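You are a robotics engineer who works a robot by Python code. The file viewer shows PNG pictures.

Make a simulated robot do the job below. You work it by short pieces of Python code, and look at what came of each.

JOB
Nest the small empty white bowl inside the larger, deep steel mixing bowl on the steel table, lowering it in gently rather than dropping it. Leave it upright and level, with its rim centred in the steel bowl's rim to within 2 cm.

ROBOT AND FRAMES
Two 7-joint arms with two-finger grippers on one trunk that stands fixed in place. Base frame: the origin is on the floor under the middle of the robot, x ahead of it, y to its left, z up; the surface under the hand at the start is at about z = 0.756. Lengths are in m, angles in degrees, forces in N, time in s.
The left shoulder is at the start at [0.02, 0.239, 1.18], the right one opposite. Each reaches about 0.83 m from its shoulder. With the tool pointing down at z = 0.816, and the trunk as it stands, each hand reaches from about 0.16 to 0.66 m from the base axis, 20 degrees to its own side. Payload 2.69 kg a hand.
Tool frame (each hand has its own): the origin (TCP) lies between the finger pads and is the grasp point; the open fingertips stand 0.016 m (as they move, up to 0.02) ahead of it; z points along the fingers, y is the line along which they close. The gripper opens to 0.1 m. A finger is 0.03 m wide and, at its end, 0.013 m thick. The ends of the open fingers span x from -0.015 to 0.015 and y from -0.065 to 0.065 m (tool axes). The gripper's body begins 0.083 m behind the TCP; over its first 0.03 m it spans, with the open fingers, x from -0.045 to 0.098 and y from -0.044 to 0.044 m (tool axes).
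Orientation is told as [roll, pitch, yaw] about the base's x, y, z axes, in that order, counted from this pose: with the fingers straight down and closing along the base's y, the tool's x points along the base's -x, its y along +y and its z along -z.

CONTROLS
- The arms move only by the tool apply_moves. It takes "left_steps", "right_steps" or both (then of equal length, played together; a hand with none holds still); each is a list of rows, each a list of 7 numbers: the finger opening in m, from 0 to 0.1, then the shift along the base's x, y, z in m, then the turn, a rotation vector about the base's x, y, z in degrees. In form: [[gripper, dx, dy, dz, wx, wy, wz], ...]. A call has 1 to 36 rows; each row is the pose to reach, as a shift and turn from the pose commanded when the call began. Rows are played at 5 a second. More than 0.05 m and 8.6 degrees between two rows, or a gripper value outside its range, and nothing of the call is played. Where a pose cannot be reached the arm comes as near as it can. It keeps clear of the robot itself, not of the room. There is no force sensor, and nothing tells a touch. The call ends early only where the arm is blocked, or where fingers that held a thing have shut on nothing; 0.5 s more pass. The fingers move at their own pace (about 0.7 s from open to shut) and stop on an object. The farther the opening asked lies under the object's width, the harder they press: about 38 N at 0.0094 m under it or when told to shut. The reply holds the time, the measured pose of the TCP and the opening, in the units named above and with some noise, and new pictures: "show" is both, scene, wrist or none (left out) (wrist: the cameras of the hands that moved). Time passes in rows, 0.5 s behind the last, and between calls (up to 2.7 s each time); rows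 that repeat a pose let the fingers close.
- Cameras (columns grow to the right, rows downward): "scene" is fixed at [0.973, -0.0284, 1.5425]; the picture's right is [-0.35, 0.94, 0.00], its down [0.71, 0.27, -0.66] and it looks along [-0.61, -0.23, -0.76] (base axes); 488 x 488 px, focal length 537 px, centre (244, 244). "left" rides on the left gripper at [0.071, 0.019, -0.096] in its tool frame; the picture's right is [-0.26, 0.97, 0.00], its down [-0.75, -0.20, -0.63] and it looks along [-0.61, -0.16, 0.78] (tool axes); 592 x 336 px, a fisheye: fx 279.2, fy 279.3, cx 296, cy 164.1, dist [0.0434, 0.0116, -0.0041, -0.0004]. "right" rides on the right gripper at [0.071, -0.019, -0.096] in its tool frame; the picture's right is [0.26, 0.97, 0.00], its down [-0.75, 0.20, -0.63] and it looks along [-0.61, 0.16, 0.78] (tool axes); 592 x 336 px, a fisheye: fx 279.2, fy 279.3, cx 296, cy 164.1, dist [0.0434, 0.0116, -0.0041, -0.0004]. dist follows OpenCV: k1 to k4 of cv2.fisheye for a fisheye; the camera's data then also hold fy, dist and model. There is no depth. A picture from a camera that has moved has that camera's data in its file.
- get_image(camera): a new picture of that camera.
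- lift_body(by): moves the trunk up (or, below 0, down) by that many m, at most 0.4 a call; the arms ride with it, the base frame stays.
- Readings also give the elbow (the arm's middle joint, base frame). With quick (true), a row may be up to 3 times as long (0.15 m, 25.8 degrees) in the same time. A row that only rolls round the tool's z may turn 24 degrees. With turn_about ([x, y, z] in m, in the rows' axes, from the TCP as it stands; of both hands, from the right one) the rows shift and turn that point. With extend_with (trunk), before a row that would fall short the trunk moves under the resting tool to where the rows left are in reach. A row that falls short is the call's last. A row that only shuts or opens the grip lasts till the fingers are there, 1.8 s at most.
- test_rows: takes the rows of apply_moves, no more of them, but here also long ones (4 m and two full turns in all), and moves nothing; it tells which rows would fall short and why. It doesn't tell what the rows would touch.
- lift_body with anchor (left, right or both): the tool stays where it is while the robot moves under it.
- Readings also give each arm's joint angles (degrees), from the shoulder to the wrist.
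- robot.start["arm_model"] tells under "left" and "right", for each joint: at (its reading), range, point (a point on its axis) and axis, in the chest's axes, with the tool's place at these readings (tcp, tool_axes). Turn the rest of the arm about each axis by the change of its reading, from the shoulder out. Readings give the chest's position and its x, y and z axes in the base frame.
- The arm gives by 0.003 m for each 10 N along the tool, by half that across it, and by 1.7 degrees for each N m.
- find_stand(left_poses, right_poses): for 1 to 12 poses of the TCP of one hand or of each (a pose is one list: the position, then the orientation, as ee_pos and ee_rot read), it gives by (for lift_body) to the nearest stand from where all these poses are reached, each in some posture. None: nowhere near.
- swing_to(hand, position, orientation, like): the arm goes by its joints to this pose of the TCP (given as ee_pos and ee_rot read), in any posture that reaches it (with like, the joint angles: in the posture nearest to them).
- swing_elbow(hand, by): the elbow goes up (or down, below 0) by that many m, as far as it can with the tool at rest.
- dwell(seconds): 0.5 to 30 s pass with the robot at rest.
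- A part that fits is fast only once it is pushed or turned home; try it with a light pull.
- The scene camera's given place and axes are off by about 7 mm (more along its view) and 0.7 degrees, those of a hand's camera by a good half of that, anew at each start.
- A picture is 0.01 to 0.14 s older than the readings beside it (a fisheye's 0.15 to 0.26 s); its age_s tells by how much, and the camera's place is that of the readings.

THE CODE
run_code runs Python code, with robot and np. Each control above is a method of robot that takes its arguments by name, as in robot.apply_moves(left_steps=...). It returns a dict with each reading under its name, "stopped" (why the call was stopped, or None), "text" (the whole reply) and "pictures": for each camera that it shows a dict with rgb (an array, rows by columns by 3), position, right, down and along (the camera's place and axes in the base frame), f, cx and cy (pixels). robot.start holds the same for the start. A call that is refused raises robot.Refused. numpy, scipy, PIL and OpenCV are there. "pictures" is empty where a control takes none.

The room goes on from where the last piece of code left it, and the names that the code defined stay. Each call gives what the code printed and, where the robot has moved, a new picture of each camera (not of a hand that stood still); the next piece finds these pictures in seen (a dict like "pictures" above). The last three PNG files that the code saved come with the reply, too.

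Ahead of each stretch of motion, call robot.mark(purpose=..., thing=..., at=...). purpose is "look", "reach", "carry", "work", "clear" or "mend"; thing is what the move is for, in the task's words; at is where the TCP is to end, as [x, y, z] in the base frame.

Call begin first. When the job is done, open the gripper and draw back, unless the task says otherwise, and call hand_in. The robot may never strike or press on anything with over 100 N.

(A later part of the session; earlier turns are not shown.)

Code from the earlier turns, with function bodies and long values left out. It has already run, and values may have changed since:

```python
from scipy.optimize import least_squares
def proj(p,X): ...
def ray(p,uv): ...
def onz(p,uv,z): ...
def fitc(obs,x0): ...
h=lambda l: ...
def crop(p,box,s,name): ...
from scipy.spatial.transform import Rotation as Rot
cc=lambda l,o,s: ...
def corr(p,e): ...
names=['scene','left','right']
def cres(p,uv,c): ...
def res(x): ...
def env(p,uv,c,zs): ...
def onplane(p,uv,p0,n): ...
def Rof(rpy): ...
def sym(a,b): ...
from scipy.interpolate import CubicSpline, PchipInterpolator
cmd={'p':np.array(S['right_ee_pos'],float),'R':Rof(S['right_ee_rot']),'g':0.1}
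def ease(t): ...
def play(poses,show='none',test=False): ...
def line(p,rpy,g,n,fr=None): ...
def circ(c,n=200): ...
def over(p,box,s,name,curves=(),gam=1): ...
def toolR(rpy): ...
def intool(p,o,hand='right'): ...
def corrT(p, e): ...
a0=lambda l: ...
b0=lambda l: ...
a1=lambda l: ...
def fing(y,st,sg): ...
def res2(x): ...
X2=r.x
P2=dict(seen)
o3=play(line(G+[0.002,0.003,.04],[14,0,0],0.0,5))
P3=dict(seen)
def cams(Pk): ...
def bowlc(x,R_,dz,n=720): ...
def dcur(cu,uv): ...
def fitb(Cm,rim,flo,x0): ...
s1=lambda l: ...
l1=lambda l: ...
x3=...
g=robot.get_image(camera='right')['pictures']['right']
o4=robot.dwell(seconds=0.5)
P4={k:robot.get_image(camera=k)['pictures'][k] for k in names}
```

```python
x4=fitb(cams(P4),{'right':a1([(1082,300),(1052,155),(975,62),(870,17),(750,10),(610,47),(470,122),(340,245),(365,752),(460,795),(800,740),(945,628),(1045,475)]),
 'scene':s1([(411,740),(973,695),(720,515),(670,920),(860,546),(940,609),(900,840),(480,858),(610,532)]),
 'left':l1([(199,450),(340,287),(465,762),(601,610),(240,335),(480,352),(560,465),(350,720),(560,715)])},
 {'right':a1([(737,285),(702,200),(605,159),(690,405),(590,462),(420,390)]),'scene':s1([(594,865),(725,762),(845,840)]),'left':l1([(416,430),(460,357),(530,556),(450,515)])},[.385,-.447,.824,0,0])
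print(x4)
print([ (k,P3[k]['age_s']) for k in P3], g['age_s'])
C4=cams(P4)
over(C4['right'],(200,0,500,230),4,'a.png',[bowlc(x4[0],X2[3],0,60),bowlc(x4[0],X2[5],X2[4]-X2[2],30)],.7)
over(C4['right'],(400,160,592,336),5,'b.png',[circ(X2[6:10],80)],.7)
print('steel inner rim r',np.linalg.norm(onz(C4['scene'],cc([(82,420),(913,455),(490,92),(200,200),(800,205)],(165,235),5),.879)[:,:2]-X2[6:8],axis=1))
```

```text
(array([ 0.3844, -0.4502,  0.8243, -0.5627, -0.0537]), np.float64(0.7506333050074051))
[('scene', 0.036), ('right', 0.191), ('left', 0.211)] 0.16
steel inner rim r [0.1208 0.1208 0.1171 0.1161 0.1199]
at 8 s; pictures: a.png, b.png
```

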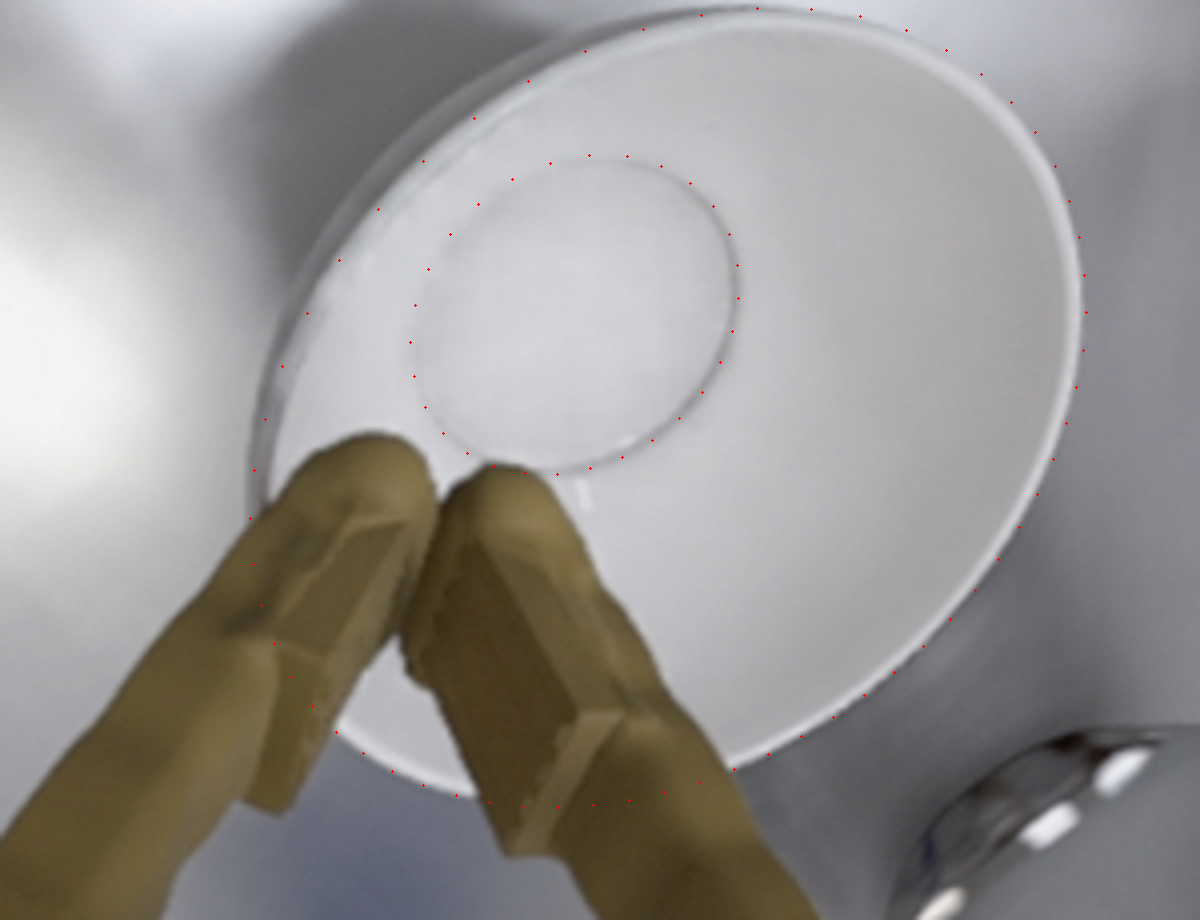

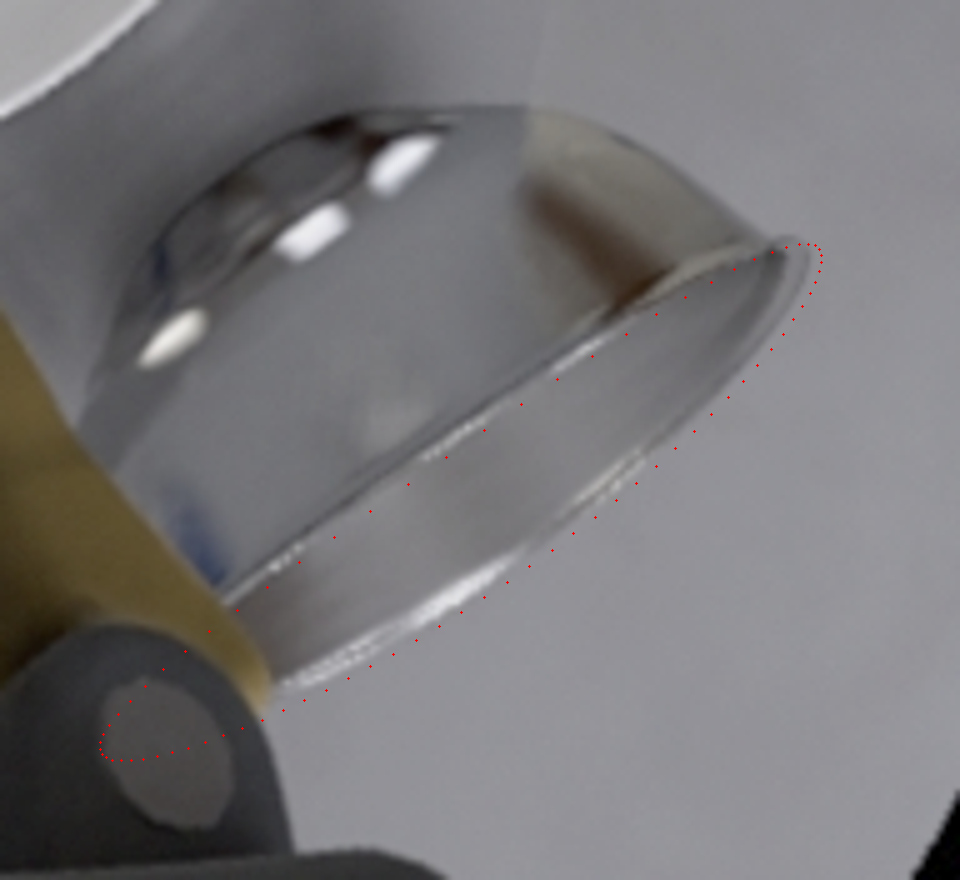

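```python
def spline(way,n,gs):
    # way: list of (x,y,z,roll); flowing path from the commanded pose
    A=np.array([[*cmd['p'],cmd['R'].as_euler('xyz',degrees=True)[0]]]+[list(w) for w in way])
    d=np.r_[0,np.cumsum(np.linalg.norm(np.diff(A*[1,1,1,.001],axis=0),axis=1))]
    Q=PchipInterpolator(d/d[-1],A)(ease(np.arange(1,n+1)/n))
    return [(gs,q[:3],Rof([q[3],0,0])) for q in Q]
cmd['p']=np.array([.386,-.5096,.8613])
G=np.array([.3844,-.5178,.8145])
robot.mark(purpose='mend',thing='small white bowl',at=list(G))
ps=spline([(.3848,-.5265,.853,16),(*G,17)],9,.036)+[(0.0,G,Rof([17,0,0]))]
o5=play(ps)
o5b=play([(0.0,G,Rof([17,0,0]))]*2)
```

```text
clock: 11.4
left_ee_pos: [0.4263, -0.0595, 1.0993]
left_ee_rot: [0.1, 0.1, 0.0]
left_grip_width: 0.0998
left_joint angles: [115.7, 2.8, 81.5, 82.9, 115.5, 86.6, -102.5]
left_elbow: [0.3129, 0.2225, 1.3143]
right_ee_pos: [0.3854, -0.515, 0.8153]
right_ee_rot: [17.7, 0.0, 0.1]
right_grip_width: 0.0089
right_joint angles: [120.4, 52.9, -5.6, 80.3, -9.2, -41.9, -41.2]
right_elbow: [0.2011, -0.4983, 1.2523]
right joints allow a turn about the tool's z of: [250.0, -160.0]
trunk travel left (down, up): [-0.407, 0.283]
chest position: [0.02, 0.0005, 1.1797]
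chest axes: [[0.9999, 0.0, -0.0173], [0.0, 1.0, -0.0001], [0.0173, 0.0001, 0.9999]]
clock: 11.9
left_ee_pos: [0.4262, -0.0593, 1.0993]
left_ee_rot: [0.1, 0.1, 0.0]
left_grip_width: 0.0998
left_joint angles: [115.7, 2.8, 81.5, 82.9, 115.5, 86.6, -102.5]
left_elbow: [0.3129, 0.2225, 1.3143]
right_ee_pos: [0.3852, -0.5151, 0.8152]
right_ee_rot: [17.7, 0.0, 0.0]
right_grip_width: 0.0089
right_joint angles: [120.3, 52.9, -5.6, 80.3, -9.2, -41.9, -41.2]
right_elbow: [0.2011, -0.4983, 1.2523]
right joints allow a turn about the tool's z of: [250.0, -160.0]
trunk travel left (down, up): [-0.407, 0.283]
chest position: [0.02, 0.0006, 1.1797]
chest axes: [[0.9999, 0.0, -0.0172], [0.0, 1.0, -0.0002], [0.0172, 0.0002, 0.9999]]
at 12 s; pictures: scene, right
```

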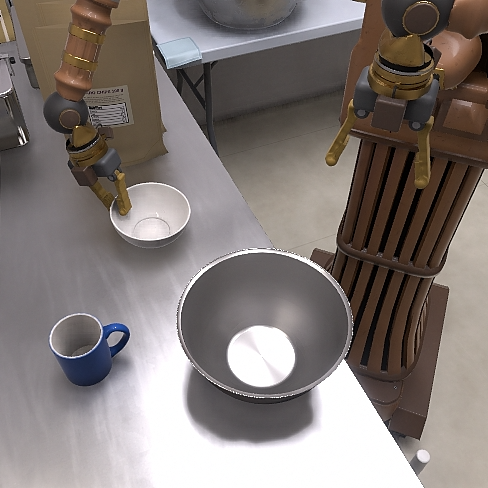

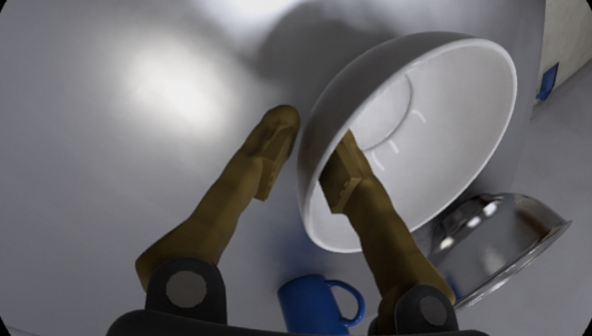

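```python
P5={k:robot.get_image(camera=k)['pictures'][k] for k in names}
over(P5['right'],(230,15,530,265),4,'a.png',[],.7)
over(P5['scene'],(50,110,200,260),7,'b.png',[],.7)
over(P5['left'],(0,0,140,170),6,'c.png',[],.8)
```

```text
at 12 s; pictures: a.png, b.png, c.png
```

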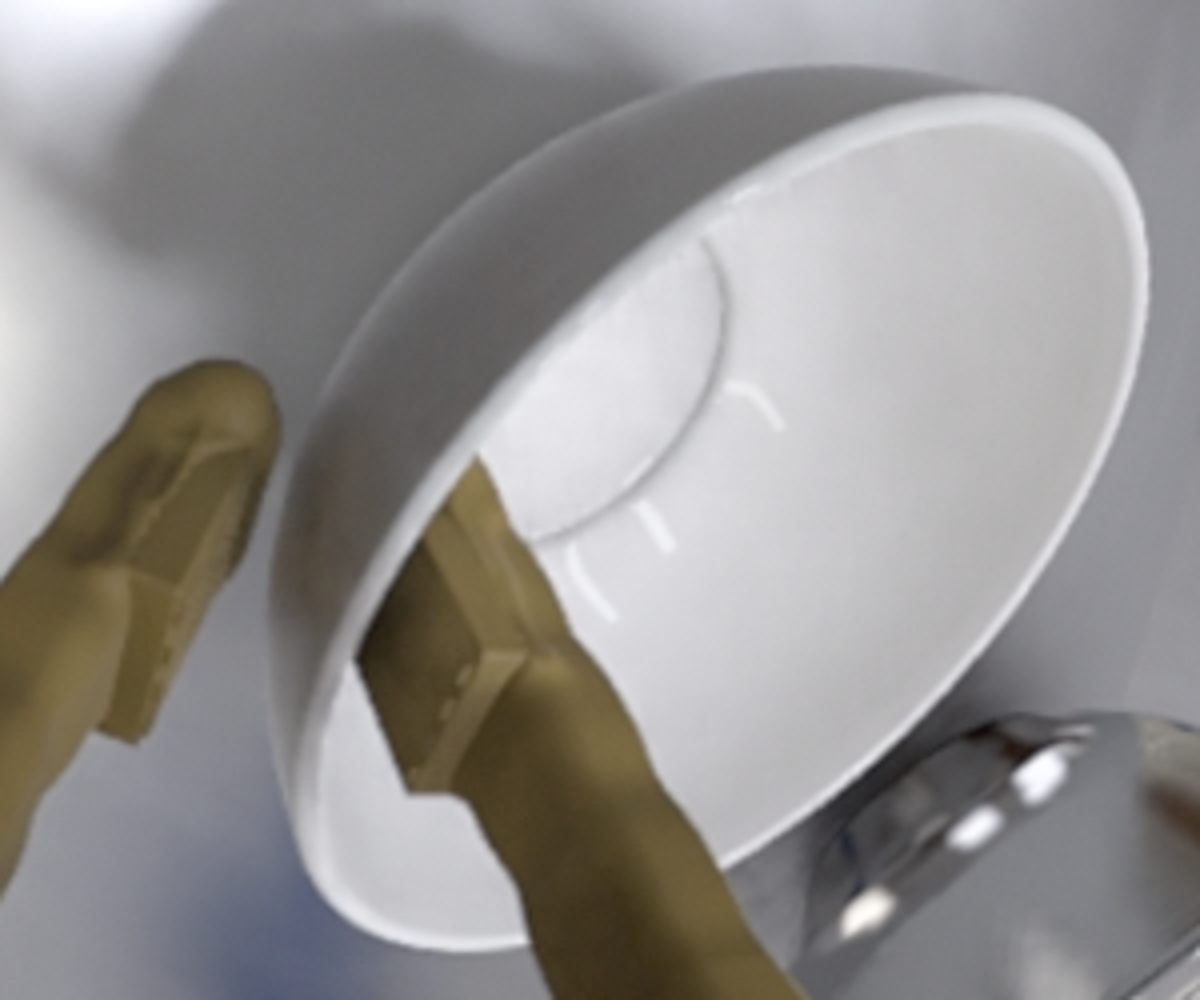

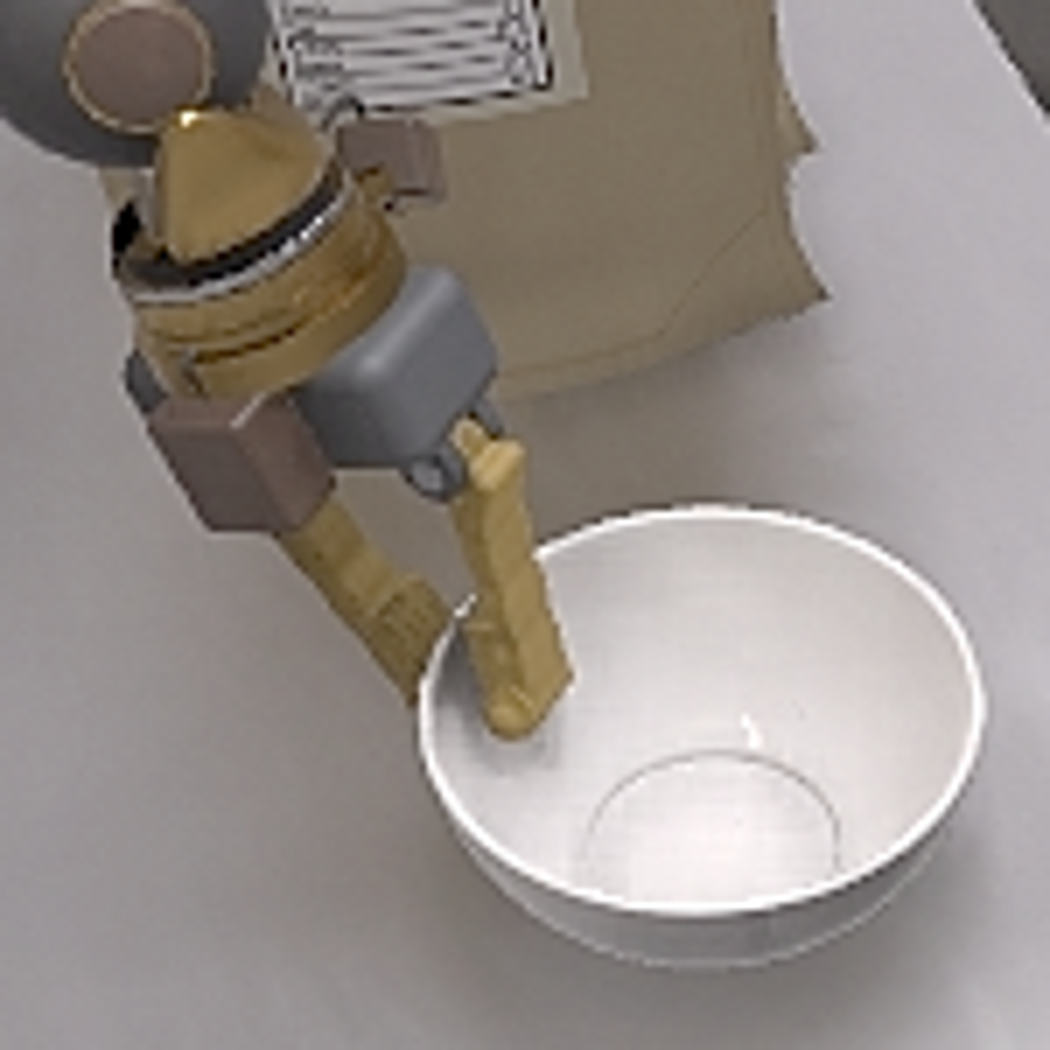

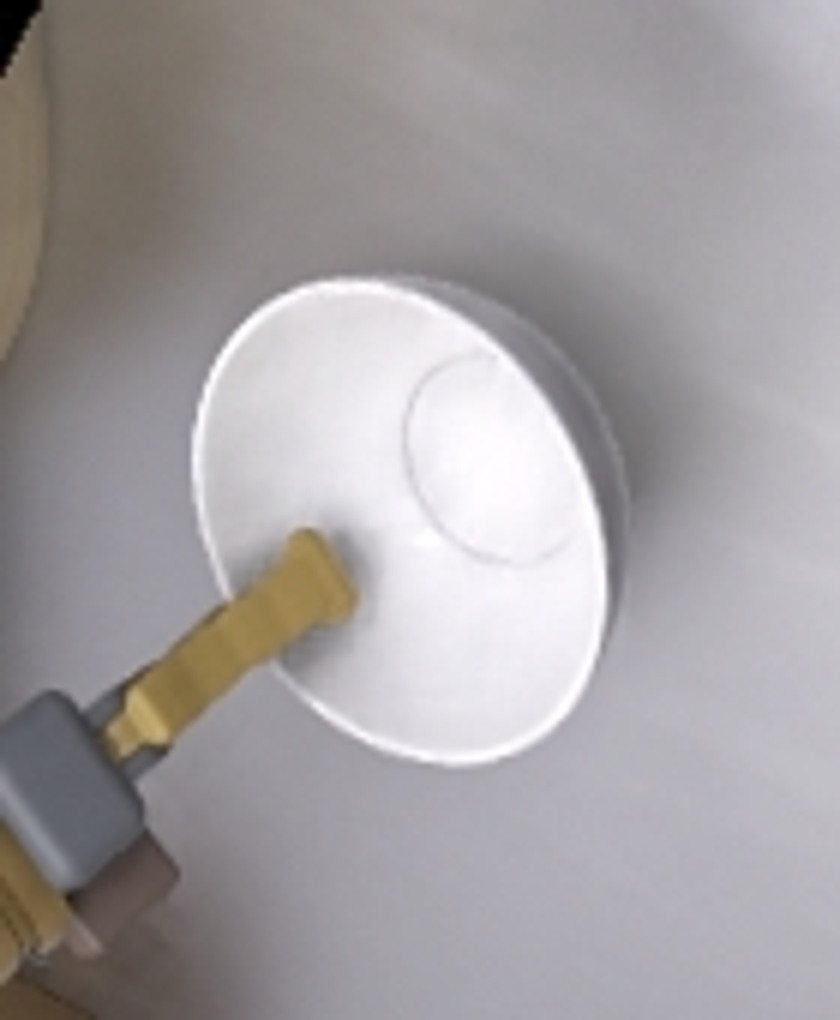

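```python
a2=lambda l:cc(l,(230,15),4)
C5=cams(P5)
rimR5=a2([(1150,280),(1125,165),(1060,108),(985,94),(880,112),(770,160),(640,255),(500,388),(385,545),(330,680),(300,820),(335,910),(460,953),(800,815),(940,700),(1050,560),(1120,410)])
floR5=a2([(706,240),(727,310),(700,410),(630,497),(540,542)])
x5=fitb(C5,{'right':rimR5,
 'scene':s1([(418,715),(986,705),(715,504),(690,915),(860,535),(950,607),(900,848),(490,848),(600,522)]),
 'left':l1([(191,460),(345,277),(455,767),(609,590),(235,330),(490,335),(570,445),(340,730),(560,720)])},
 {'right':floR5,'scene':s1([(586,850),(720,751),(840,840)]),'left':l1([(405,440),(480,352),(520,565),(440,525)])},[.385,-.447,.824,0,0])
print(x5)
def inhand(x,o):
    R=toolR(o['right_ee_rot']); return R.T@(x[:3]-o['right_ee_pos']), R.T@Rot.from_rotvec([x[3],x[4],0],degrees=True).apply([0,0,1])
print(inhand(x5[0],o5b))
xr=fitb(C5,{'right':rimR5},{'right':floR5},x5[0]); print(xr,inhand(xr[0],o5b))
```

```text
(array([ 0.3838, -0.4473,  0.8247, -4.907 , -0.9778]), np.float64(0.8778592321749836))
(array([0.0014, 0.0675, 0.0115]), array([ 0.017 ,  0.3844, -0.923 ]))
(array([ 0.3842, -0.4465,  0.8239, -4.6401, -1.0621]), np.float64(0.581943404743679)) (array([0.001 , 0.068 , 0.0126]), array([ 0.0185,  0.38  , -0.9248]))
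at 12 s; pictures: none, as the robot has not moved
```

```python
robot.mark(purpose='carry',thing='small white bowl',at=[.555,-.222,.815])
o6=play(line(G+[0.001,0.002,.035],[24,0,0],0.0,7))
P6={k:robot.get_image(camera=k)['pictures'][k] for k in names}
over(P6['right'],(230,15,530,265),4,'a.png',[],.7)
over(P6['scene'],(50,110,200,260),7,'b.png',[],.7)
```

```text
clock: 13.8
left_ee_pos: [0.4266, -0.0598, 1.0992]
left_ee_rot: [0.2, 0.1, 0.0]
left_grip_width: 0.0998
left_joint angles: [115.7, 2.8, 81.5, 82.9, 115.5, 86.6, -102.5]
left_elbow: [0.3129, 0.2225, 1.3143]
right_ee_pos: [0.3867, -0.5163, 0.8498]
right_ee_rot: [23.9, -0.2, 0.0]
right_grip_width: 0.0066
right_joint angles: [125.7, 55.8, -6.4, 78.4, -8.6, -51.0, -42.8]
right_elbow: [0.1842, -0.5054, 1.2617]
right joints allow a turn about the tool's z of: [250.0, -150.0]
trunk travel left (down, up): [-0.407, 0.283]
chest position: [0.0203, 0.0001, 1.1797]
chest axes: [[0.9998, 0.0, -0.0176], [0.0, 1.0, 0.0003], [0.0176, -0.0003, 0.9998]]
at 14 s; pictures: scene, right, a.png, b.png
```

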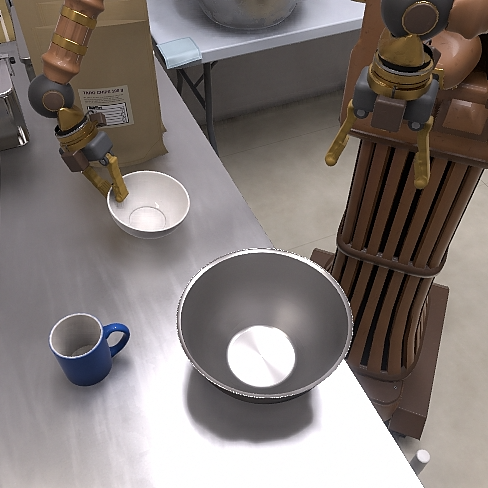

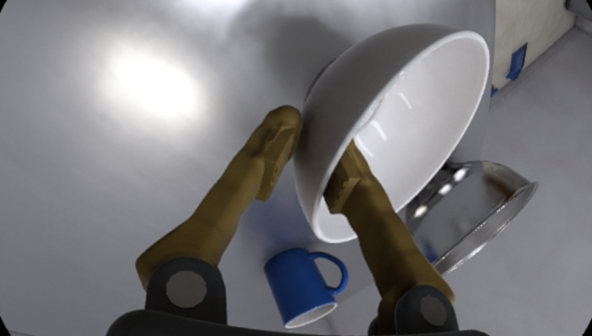

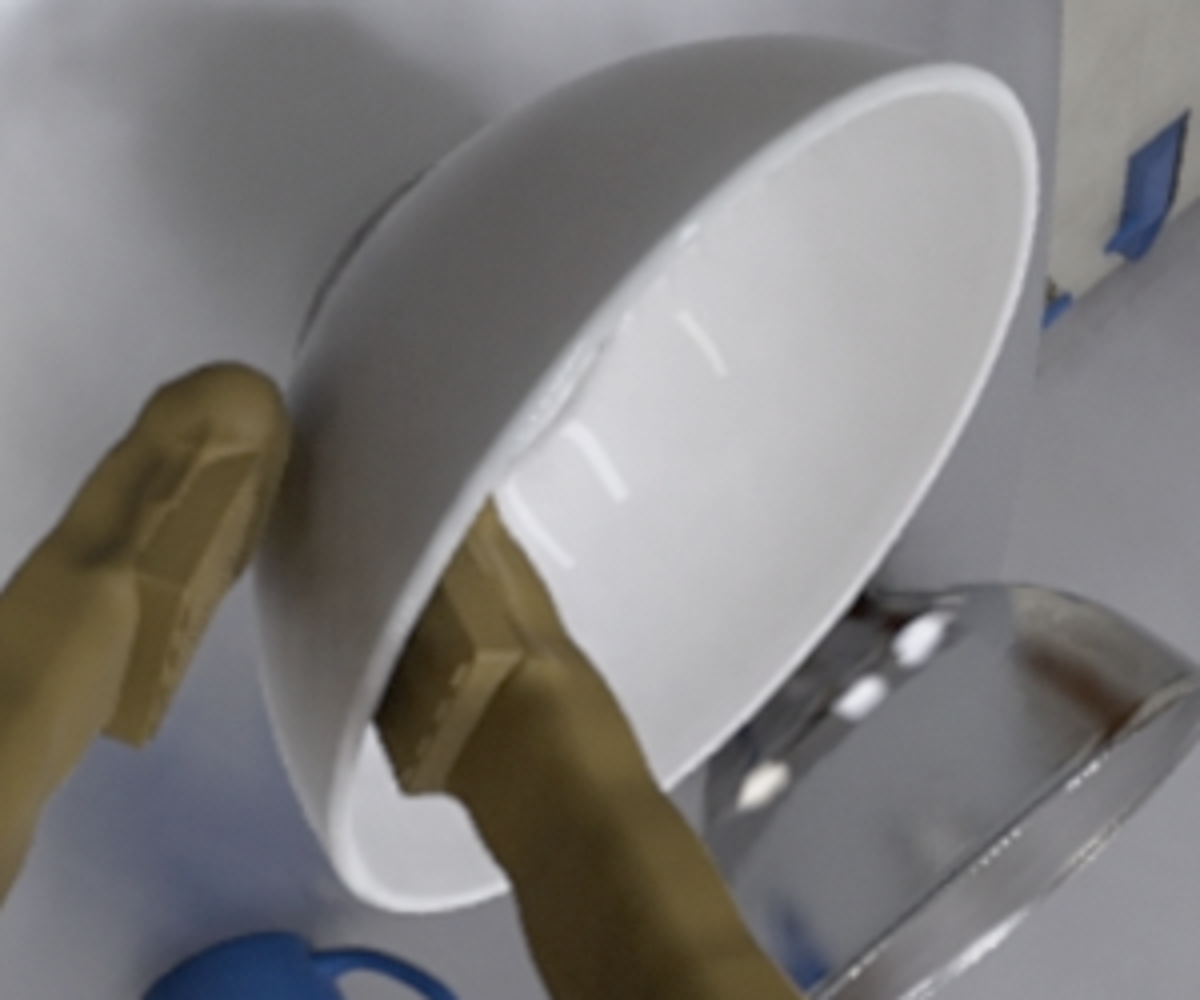

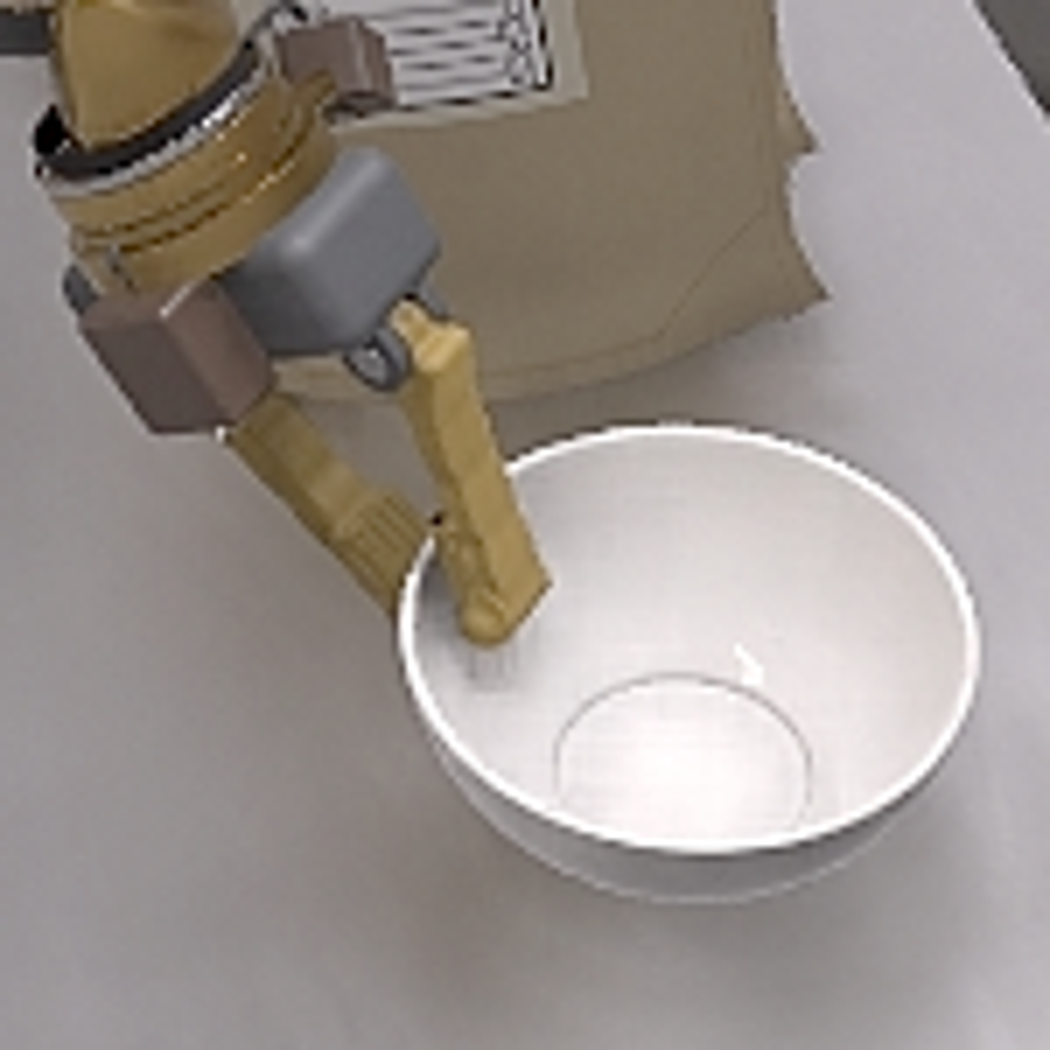

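```python
C6=cams(P6)
rimR6=a2([(1041,185),(1020,100),(950,62),(860,90),(760,155),(650,255),(520,408),(420,565),(355,705),(329,830),(355,893),(420,913),(720,748),(850,606),(950,455),(1015,315)])
x6=fitb(C6,{'right':rimR6,
 'scene':s1([(398,625),(981,650),(680,424),(710,855),(840,460),(945,553),(915,783),(480,775),(560,445)])},
 {'right':a2([(560,408),(600,350)]),'scene':s1([(555,770),(680,675),(812,775)])},x5[0]+[0,0,.03,-5,0])
print(x6,inhand(x6[0],o6))
xr=fitb(C6,{'right':rimR6},{},x6[0]); print(xr,inhand(xr[0],o6))
# foot ring radius
for dz in(-.068,-.064):
    print(dz,[(R_,np.round(dcur(proj(C6['right'],bowlc(xr[0],R_,dz)),a2([(303,325),(330,265),(380,205)])),1)) for R_ in(.03,.033,.036,.039)])
over(C6['right'],(120,15,500,336),3,'a.png',[bowlc(xr[0],X2[3],0,60),bowlc(xr[0],.036,-.068,40)],.6)
over(P6['left'],(0,0,140,190),5,'c.png',[],.8)
```

```text
(array([  0.3854,  -0.4454,   0.8535, -10.1437,  -1.0317]), np.float64(0.6212152517503562)) (array([0.0013, 0.0663, 0.0253]), array([ 0.0145,  0.5598, -0.8285]))
(array([ 0.3858, -0.4451,  0.8534, -9.9677, -1.2377]), np.float64(0.24665956632843739)) (array([0.0009, 0.0665, 0.0256]), array([ 0.0181,  0.5572, -0.8302]))
-0.068 [(0.03, array([-3.1, -3.1, -2.7])), (0.033, array([0.4, 0.3, 0.7])), (0.036, array([4. , 3.8, 4.2])), (0.039, array([7.6, 7.3, 7.8]))]
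-0.064 [(0.03, array([-7.5, -7.8, -7.4])), (0.033, array([-4. , -4.5, -4. ])), (0.036, array([-0.5, -1. , -0.5])), (0.039, array([3.1, 2.5, 3.1]))]
at 14 s; pictures: a.png, c.png
```

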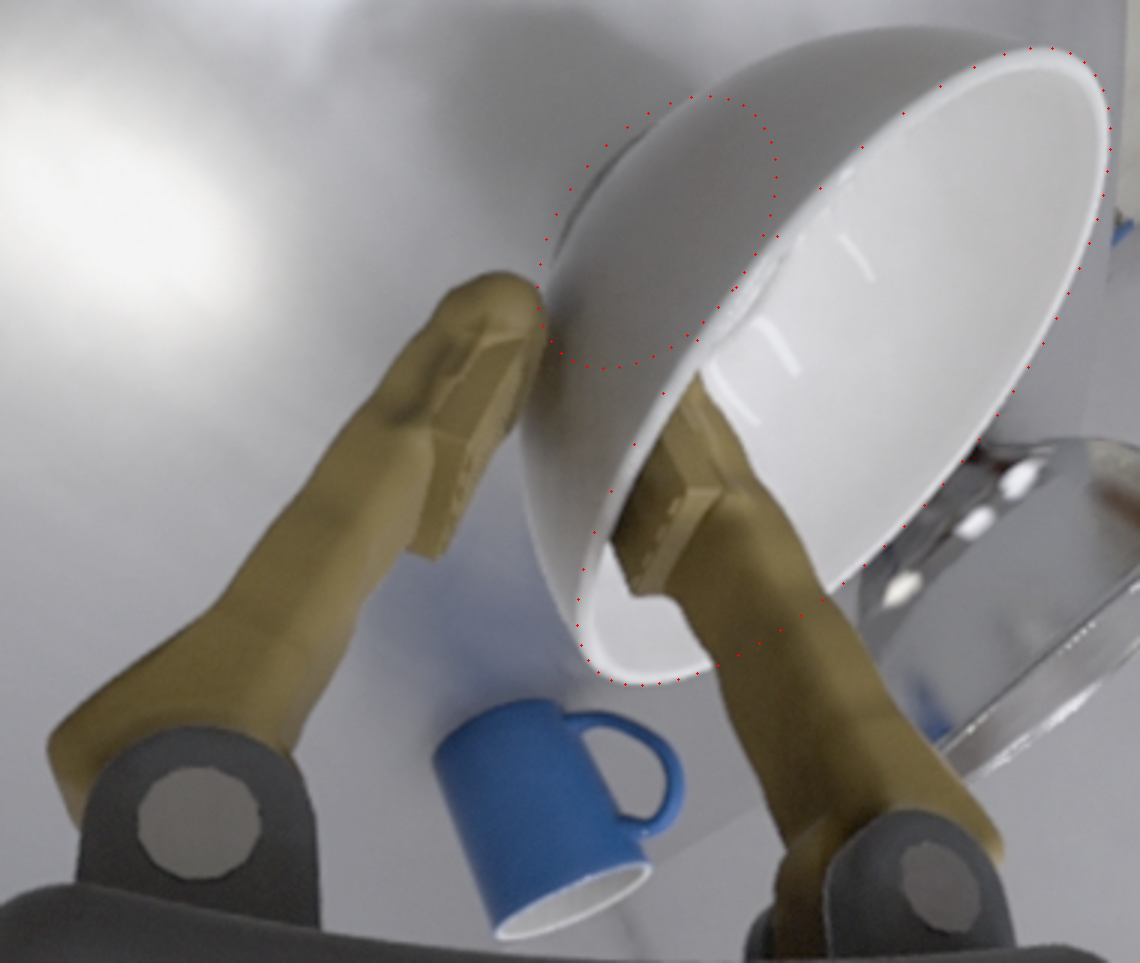

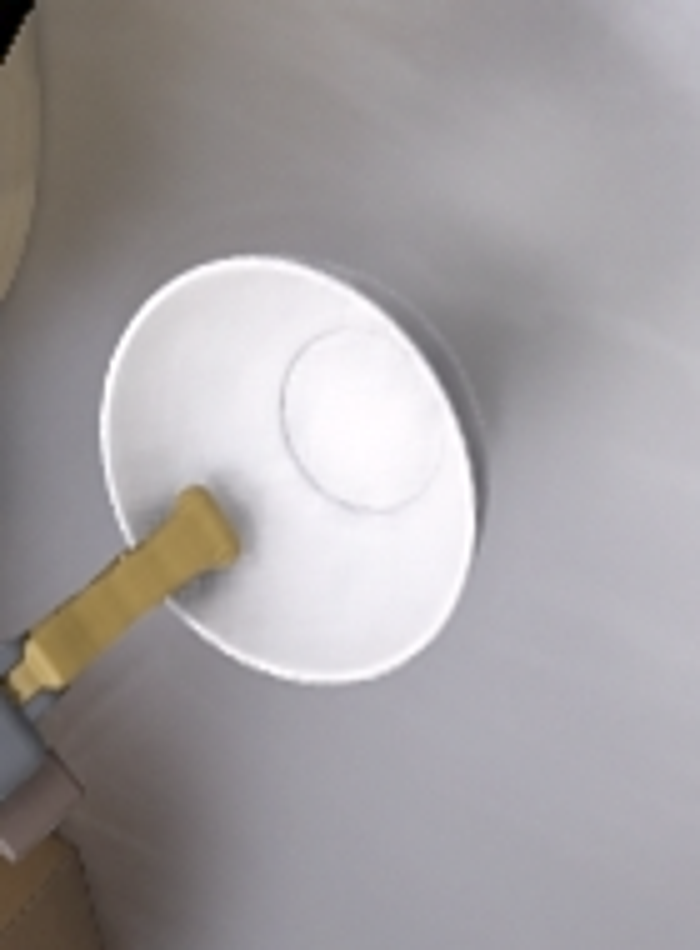

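```python
cmd['p']=cmd['p']+[.001,0,.0003]
T=np.array([.556,-.209,.851])
ps=spline([(.39,-.508,.92,24),(.43,-.43,.985,24),(.525,-.26,.995,22),(.556,-.209,.95,19.5),(*T,18)],26,0.0)
t=play(ps,test=True); print(t)
if 'every row' in t:
    robot.mark(purpose='carry',thing='small white bowl',at=[.556,-.209,.836])
    o7=play(ps)
    P7={k:robot.get_image(camera=k)['pictures'][k] for k in names}
    over(P7['right'],(0,0,592,336),2,'a.png',[],.7)
    over(P7['scene'],(145,215,365,415),5,'b.png',[],.8)
    over(P7['left'],(130,45,355,240),5,'c.png',[],.8)
```

```text
every row is in reach
clock: 19.4
left_ee_pos: [0.4267, -0.0596, 1.0994]
left_ee_rot: [0.1, 0.1, 0.0]
left_grip_width: 0.0998
left_joint angles: [115.7, 2.8, 81.5, 82.9, 115.5, 86.6, -102.5]
left_elbow: [0.3129, 0.2225, 1.3143]
right_ee_pos: [0.5555, -0.2076, 0.849]
right_ee_rot: [18.1, -0.1, -0.4]
right_grip_width: 0.0066
right_joint angles: [110.8, 12.0, 11.0, 73.5, 5.7, -38.9, -11.5]
right_elbow: [0.3256, -0.3005, 1.268]
right joints allow a turn about the tool's z of: [210.0, -190.0]
trunk travel left (down, up): [-0.407, 0.283]
chest position: [0.0204, 0.0003, 1.1797]
chest axes: [[0.9998, 0.0, -0.0176], [0.0, 1.0, 0.0001], [0.0176, -0.0001, 0.9998]]
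at 19 s; pictures: scene, right, a.png, b.png, c.png
```

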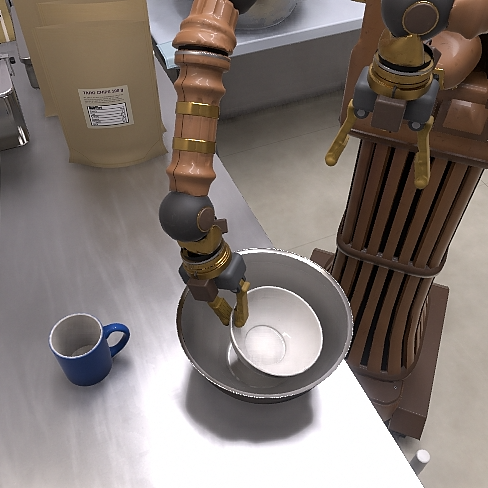

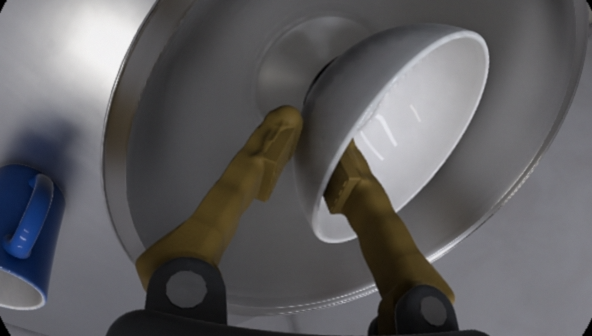

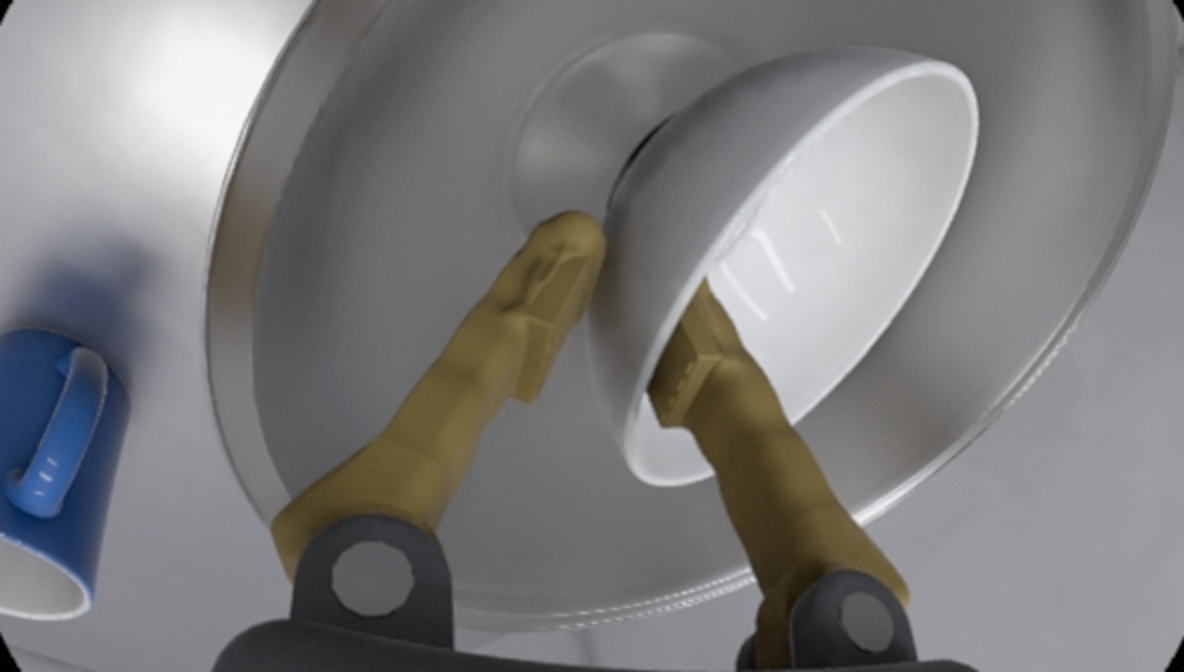

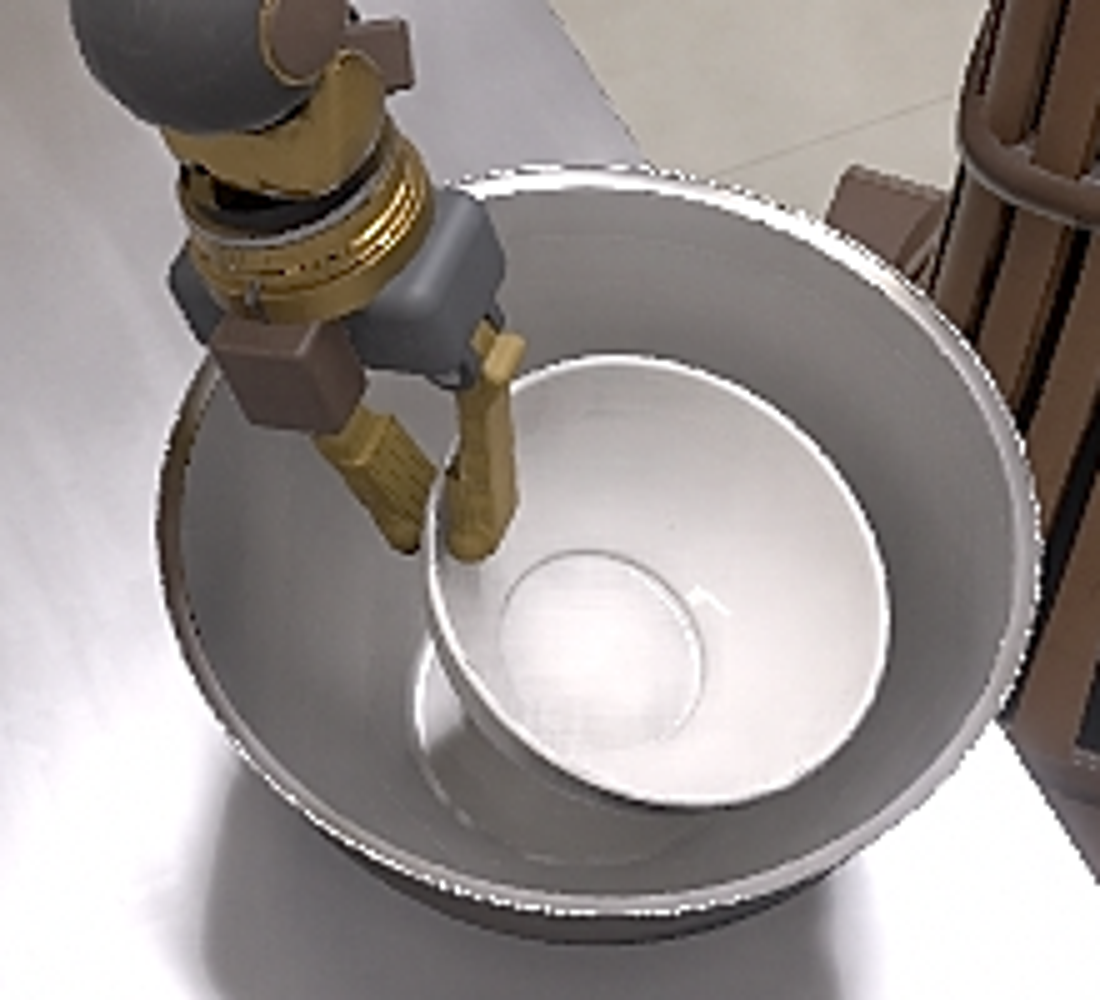

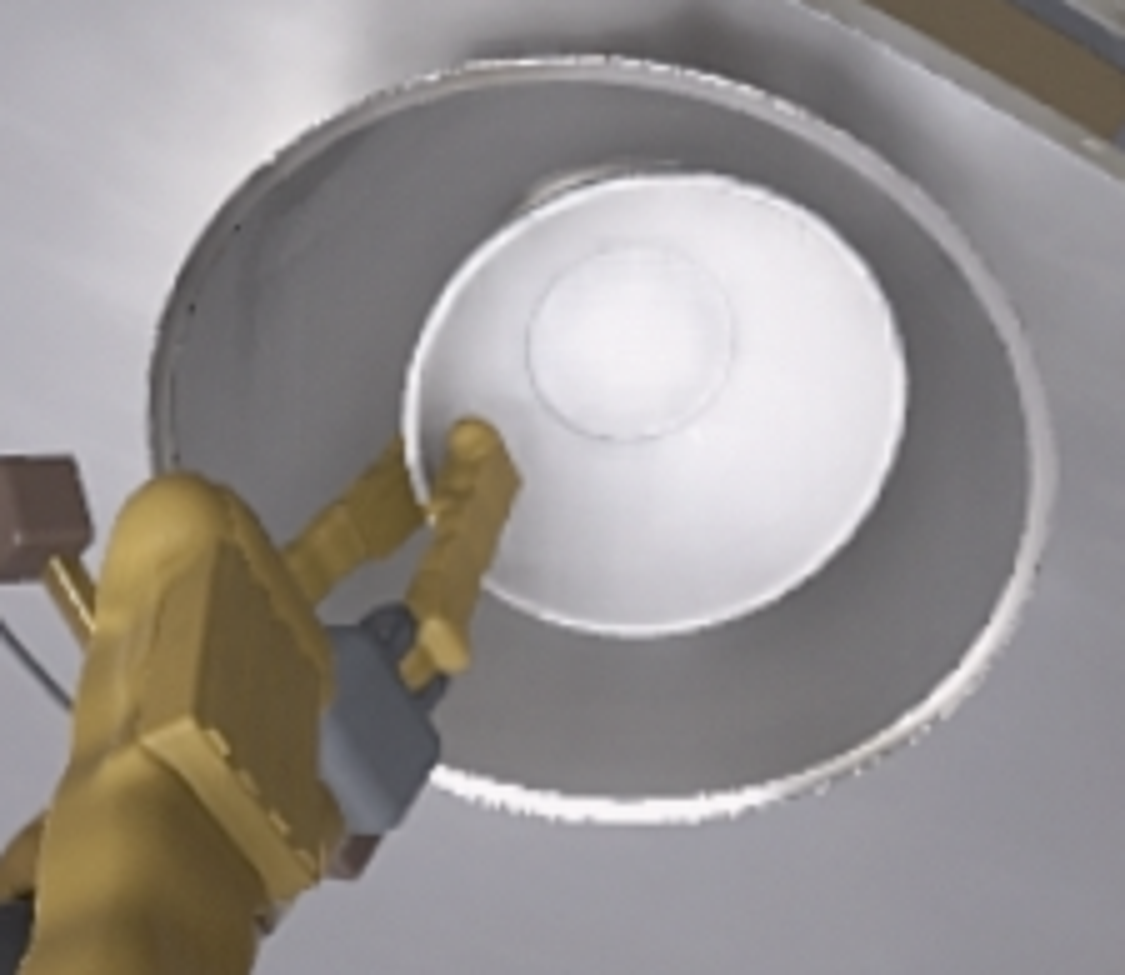

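```python
C7=cams(P7)
s2=lambda l:cc(l,(145,215),5); l2=lambda l:cc(l,(130,45),5); r2=lambda l:cc(l,(0,0),2)
x7=fitb(C7,{'scene':s2([(620,353),(760,390),(850,480),(891,625),(840,752),(690,808),(550,768),(460,675),(425,550)]),
 'left':l2([(402,415),(450,278),(550,200),(680,172),(820,220),(908,380),(850,545),(750,618),(640,639),(520,610)])},
 {'scene':s2([(500,630),(585,550),(705,665),(670,585)]),'left':l2([(527,345),(625,441),(734,335),(635,244)])},[.555,-.138,.846,-16,0])
print('scene+left',x7)
xr7=fitb(C7,{'right':r2([(979,125),(935,60),(860,93),(780,165),(700,270),(645,385),(625,445),(665,486),(830,395),(920,285),(965,195)])},{},x7[0]); print('right',xr7,inhand(xr7[0],o7))
rim7=r2([(312,0),(255,100),(218,210),(205,310),(220,430),(260,520),(520,632),(650,617),(740,590),(900,505),(1000,420),(1080,325),(1145,210),(1175,100)])
flo7=r2([(512,170),(530,108),(580,55),(660,33),(720,48),(525,225)])
f=lambda x:np.r_[cres(C7['right'],rim7,np.r_[x[:3],.1283]),cres(C7['right'],flo7,np.r_[x[:2],x[3],.0555])]
r=least_squares(f,[.555,-.161,.879,.76],x_scale=.01); print('steel by right cam',r.x,np.round(r.fun,1)); ST=r.x
print('inner r',np.linalg.norm(onz(C7['right'],r2([(385,5),(310,130),(265,250),(253,350),(275,460)]),ST[2])[:,:2]-ST[:2],axis=1))
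for x in (x7[0],xr7[0]):
    F_=bowlc(x,.033,-.068); print('foot low point',F_[np.argmin(F_[:,2])],'foot centre',F_.mean(0))
```

```text
scene+left (array([  0.5514,  -0.1415,   0.8494, -15.8302,  -0.968 ]), np.float64(0.8199437782251889))
right (array([  0.5538,  -0.1366,   0.8465, -16.1254,  -1.3082]), np.float64(0.903707305468435)) (array([0.0022, 0.0667, 0.0244]), array([ 0.0228,  0.5622, -0.8267]))
steel by right cam [ 0.5593 -0.1561  0.8761  0.7584] [-1.6 -1.2  0.1  1.1  1.8 -0.3  0.8  0.3 -0.4 -0.9 -0.4 -0.2 -0.8 -0.2  0.4 -1.  -0.8  2.5  4.   2.8]
inner r [0.1226 0.1219 0.1217 0.1213 0.12  ]
foot low point [ 0.5505 -0.1283  0.7749] foot centre [ 0.5526 -0.16    0.784 ]
foot low point [ 0.5528 -0.1239  0.772 ] foot centre [ 0.5554 -0.1555  0.7812]
at 19 s; pictures: none, as the robot has not moved
```

```python
def rot2(a): a=np.radians(a); return np.array([[np.cos(a),-np.sin(a)],[np.sin(a),np.cos(a)]])
def t2(al,y,z): return rot2(al)@np.array([y,-z])
cy,zf,zr=-.156,.758,.877
edge=np.array([cy+.001+.033,zf])
def tipr(hh): return np.interp(hh,[-.0305,-.026,-.02,-.015],[.0713,.0731,.0752,.0767])
def tcp2(be,al,w,hh):
    tip=edge+rot2(-be)@np.array([-.033-tipr(hh),.068+hh])
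    ty=w/2+.0065; tz=-.0719+np.sqrt(.0857**2-(.0308-ty)**2)
    return tip-t2(al,-ty,tz)
def clr(q,al):
    pts=[q+t2(al,-.046,-.066),q+t2(al,-.044,-.083)]
    return [np.round([cy-p[0],p[1]],4) for p in pts]
plan1=[(16,18,.0066),(14,17.3,.0068),(12,16.4,.0072),(10,15.5,.0076),(8,14.6,.008),(6.5,13.9,.0085),(5.5,13.5,.009),(5,13.3,.0092)]
for be,al,w in plan1+[(0,11,.02)]:
    q=tcp2(be,al,w,-.0305); print(be,al,q,clr(q,al))
cmd['p']=np.array([.5557,-.208,.8497])
q0=tcp2(16,18,.0066,-.0305); A=np.array([.5587,*q0])
ps=[(0.0,cmd['p']+(A-cmd['p'])*s,Rof([18,0,0])) for s in(.15,.42,.73,1)]
ps+=[(0.0,np.array([.5587,*tcp2(be,al,w,-.0305)]),Rof([al,0,0])) for be,al,w in plan1[1:]]
robot.mark(purpose='carry',thing='small white bowl',at=[float(v) for v in ps[-1][1]])
o8=play(ps)
P8={k:robot.get_image(camera=k)['pictures'][k] for k in names}
over(P8['right'],(0,0,592,336),2,'a.png',[],.7)
over(P8['scene'],(145,215,365,415),5,'b.png',[],.8)
over(P8['left'],(130,45,355,240),5,'c.png',[],.8)
```

```text
16 18 [-0.2061  0.8365] [array([0.1142, 0.885 ]), array([0.1176, 0.9018])]
14 17.3 [-0.208   0.8333] [array([0.1156, 0.8826]), array([0.1187, 0.8994])]
12 16.4 [-0.2097  0.83  ] [array([0.1165, 0.8803]), array([0.1194, 0.8972])]
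10 15.5 [-0.2113  0.8267] [array([0.1173, 0.878 ]), array([0.1199, 0.8949])]
8 14.6 [-0.2128  0.8233] [array([0.1179, 0.8756]), array([0.1203, 0.8925])]
6.5 13.9 [-0.2137  0.8207] [array([0.1182, 0.8738]), array([0.1203, 0.8907])]
5.5 13.5 [-0.2142  0.8191] [array([0.1183, 0.8725]), array([0.1204, 0.8895])]
5 13.3 [-0.2145  0.8182] [array([0.1184, 0.8718]), array([0.1204, 0.8888])]
0 11 [-0.2125  0.811 ] [array([0.1143, 0.867 ]), array([0.1155, 0.8841])]
clock: 22.0
left_ee_pos: [0.4261, -0.0598, 1.0995]
left_ee_rot: [0.2, 0.1, 0.0]
left_grip_width: 0.0998
left_joint angles: [115.7, 2.7, 81.5, 82.9, 115.5, 86.6, -102.5]
left_elbow: [0.3129, 0.2225, 1.3143]
right_ee_pos: [0.5569, -0.2147, 0.8235]
right_ee_rot: [14.7, 0.0, -0.3]
right_grip_width: 0.0075
right_joint angles: [107.0, 9.7, 9.4, 69.9, 4.9, -37.8, -10.2]
right_elbow: [0.3356, -0.2872, 1.245]
right joints allow a turn about the tool's z of: [210.0, -190.0]
trunk travel left (down, up): [-0.407, 0.283]
chest position: [0.0197, 0.0001, 1.1798]
chest axes: [[0.9999, 0.0, -0.017], [0.0, 1.0, 0.0003], [0.017, -0.0003, 0.9999]]
at 22 s; pictures: scene, right, a.png, b.png, c.png
```

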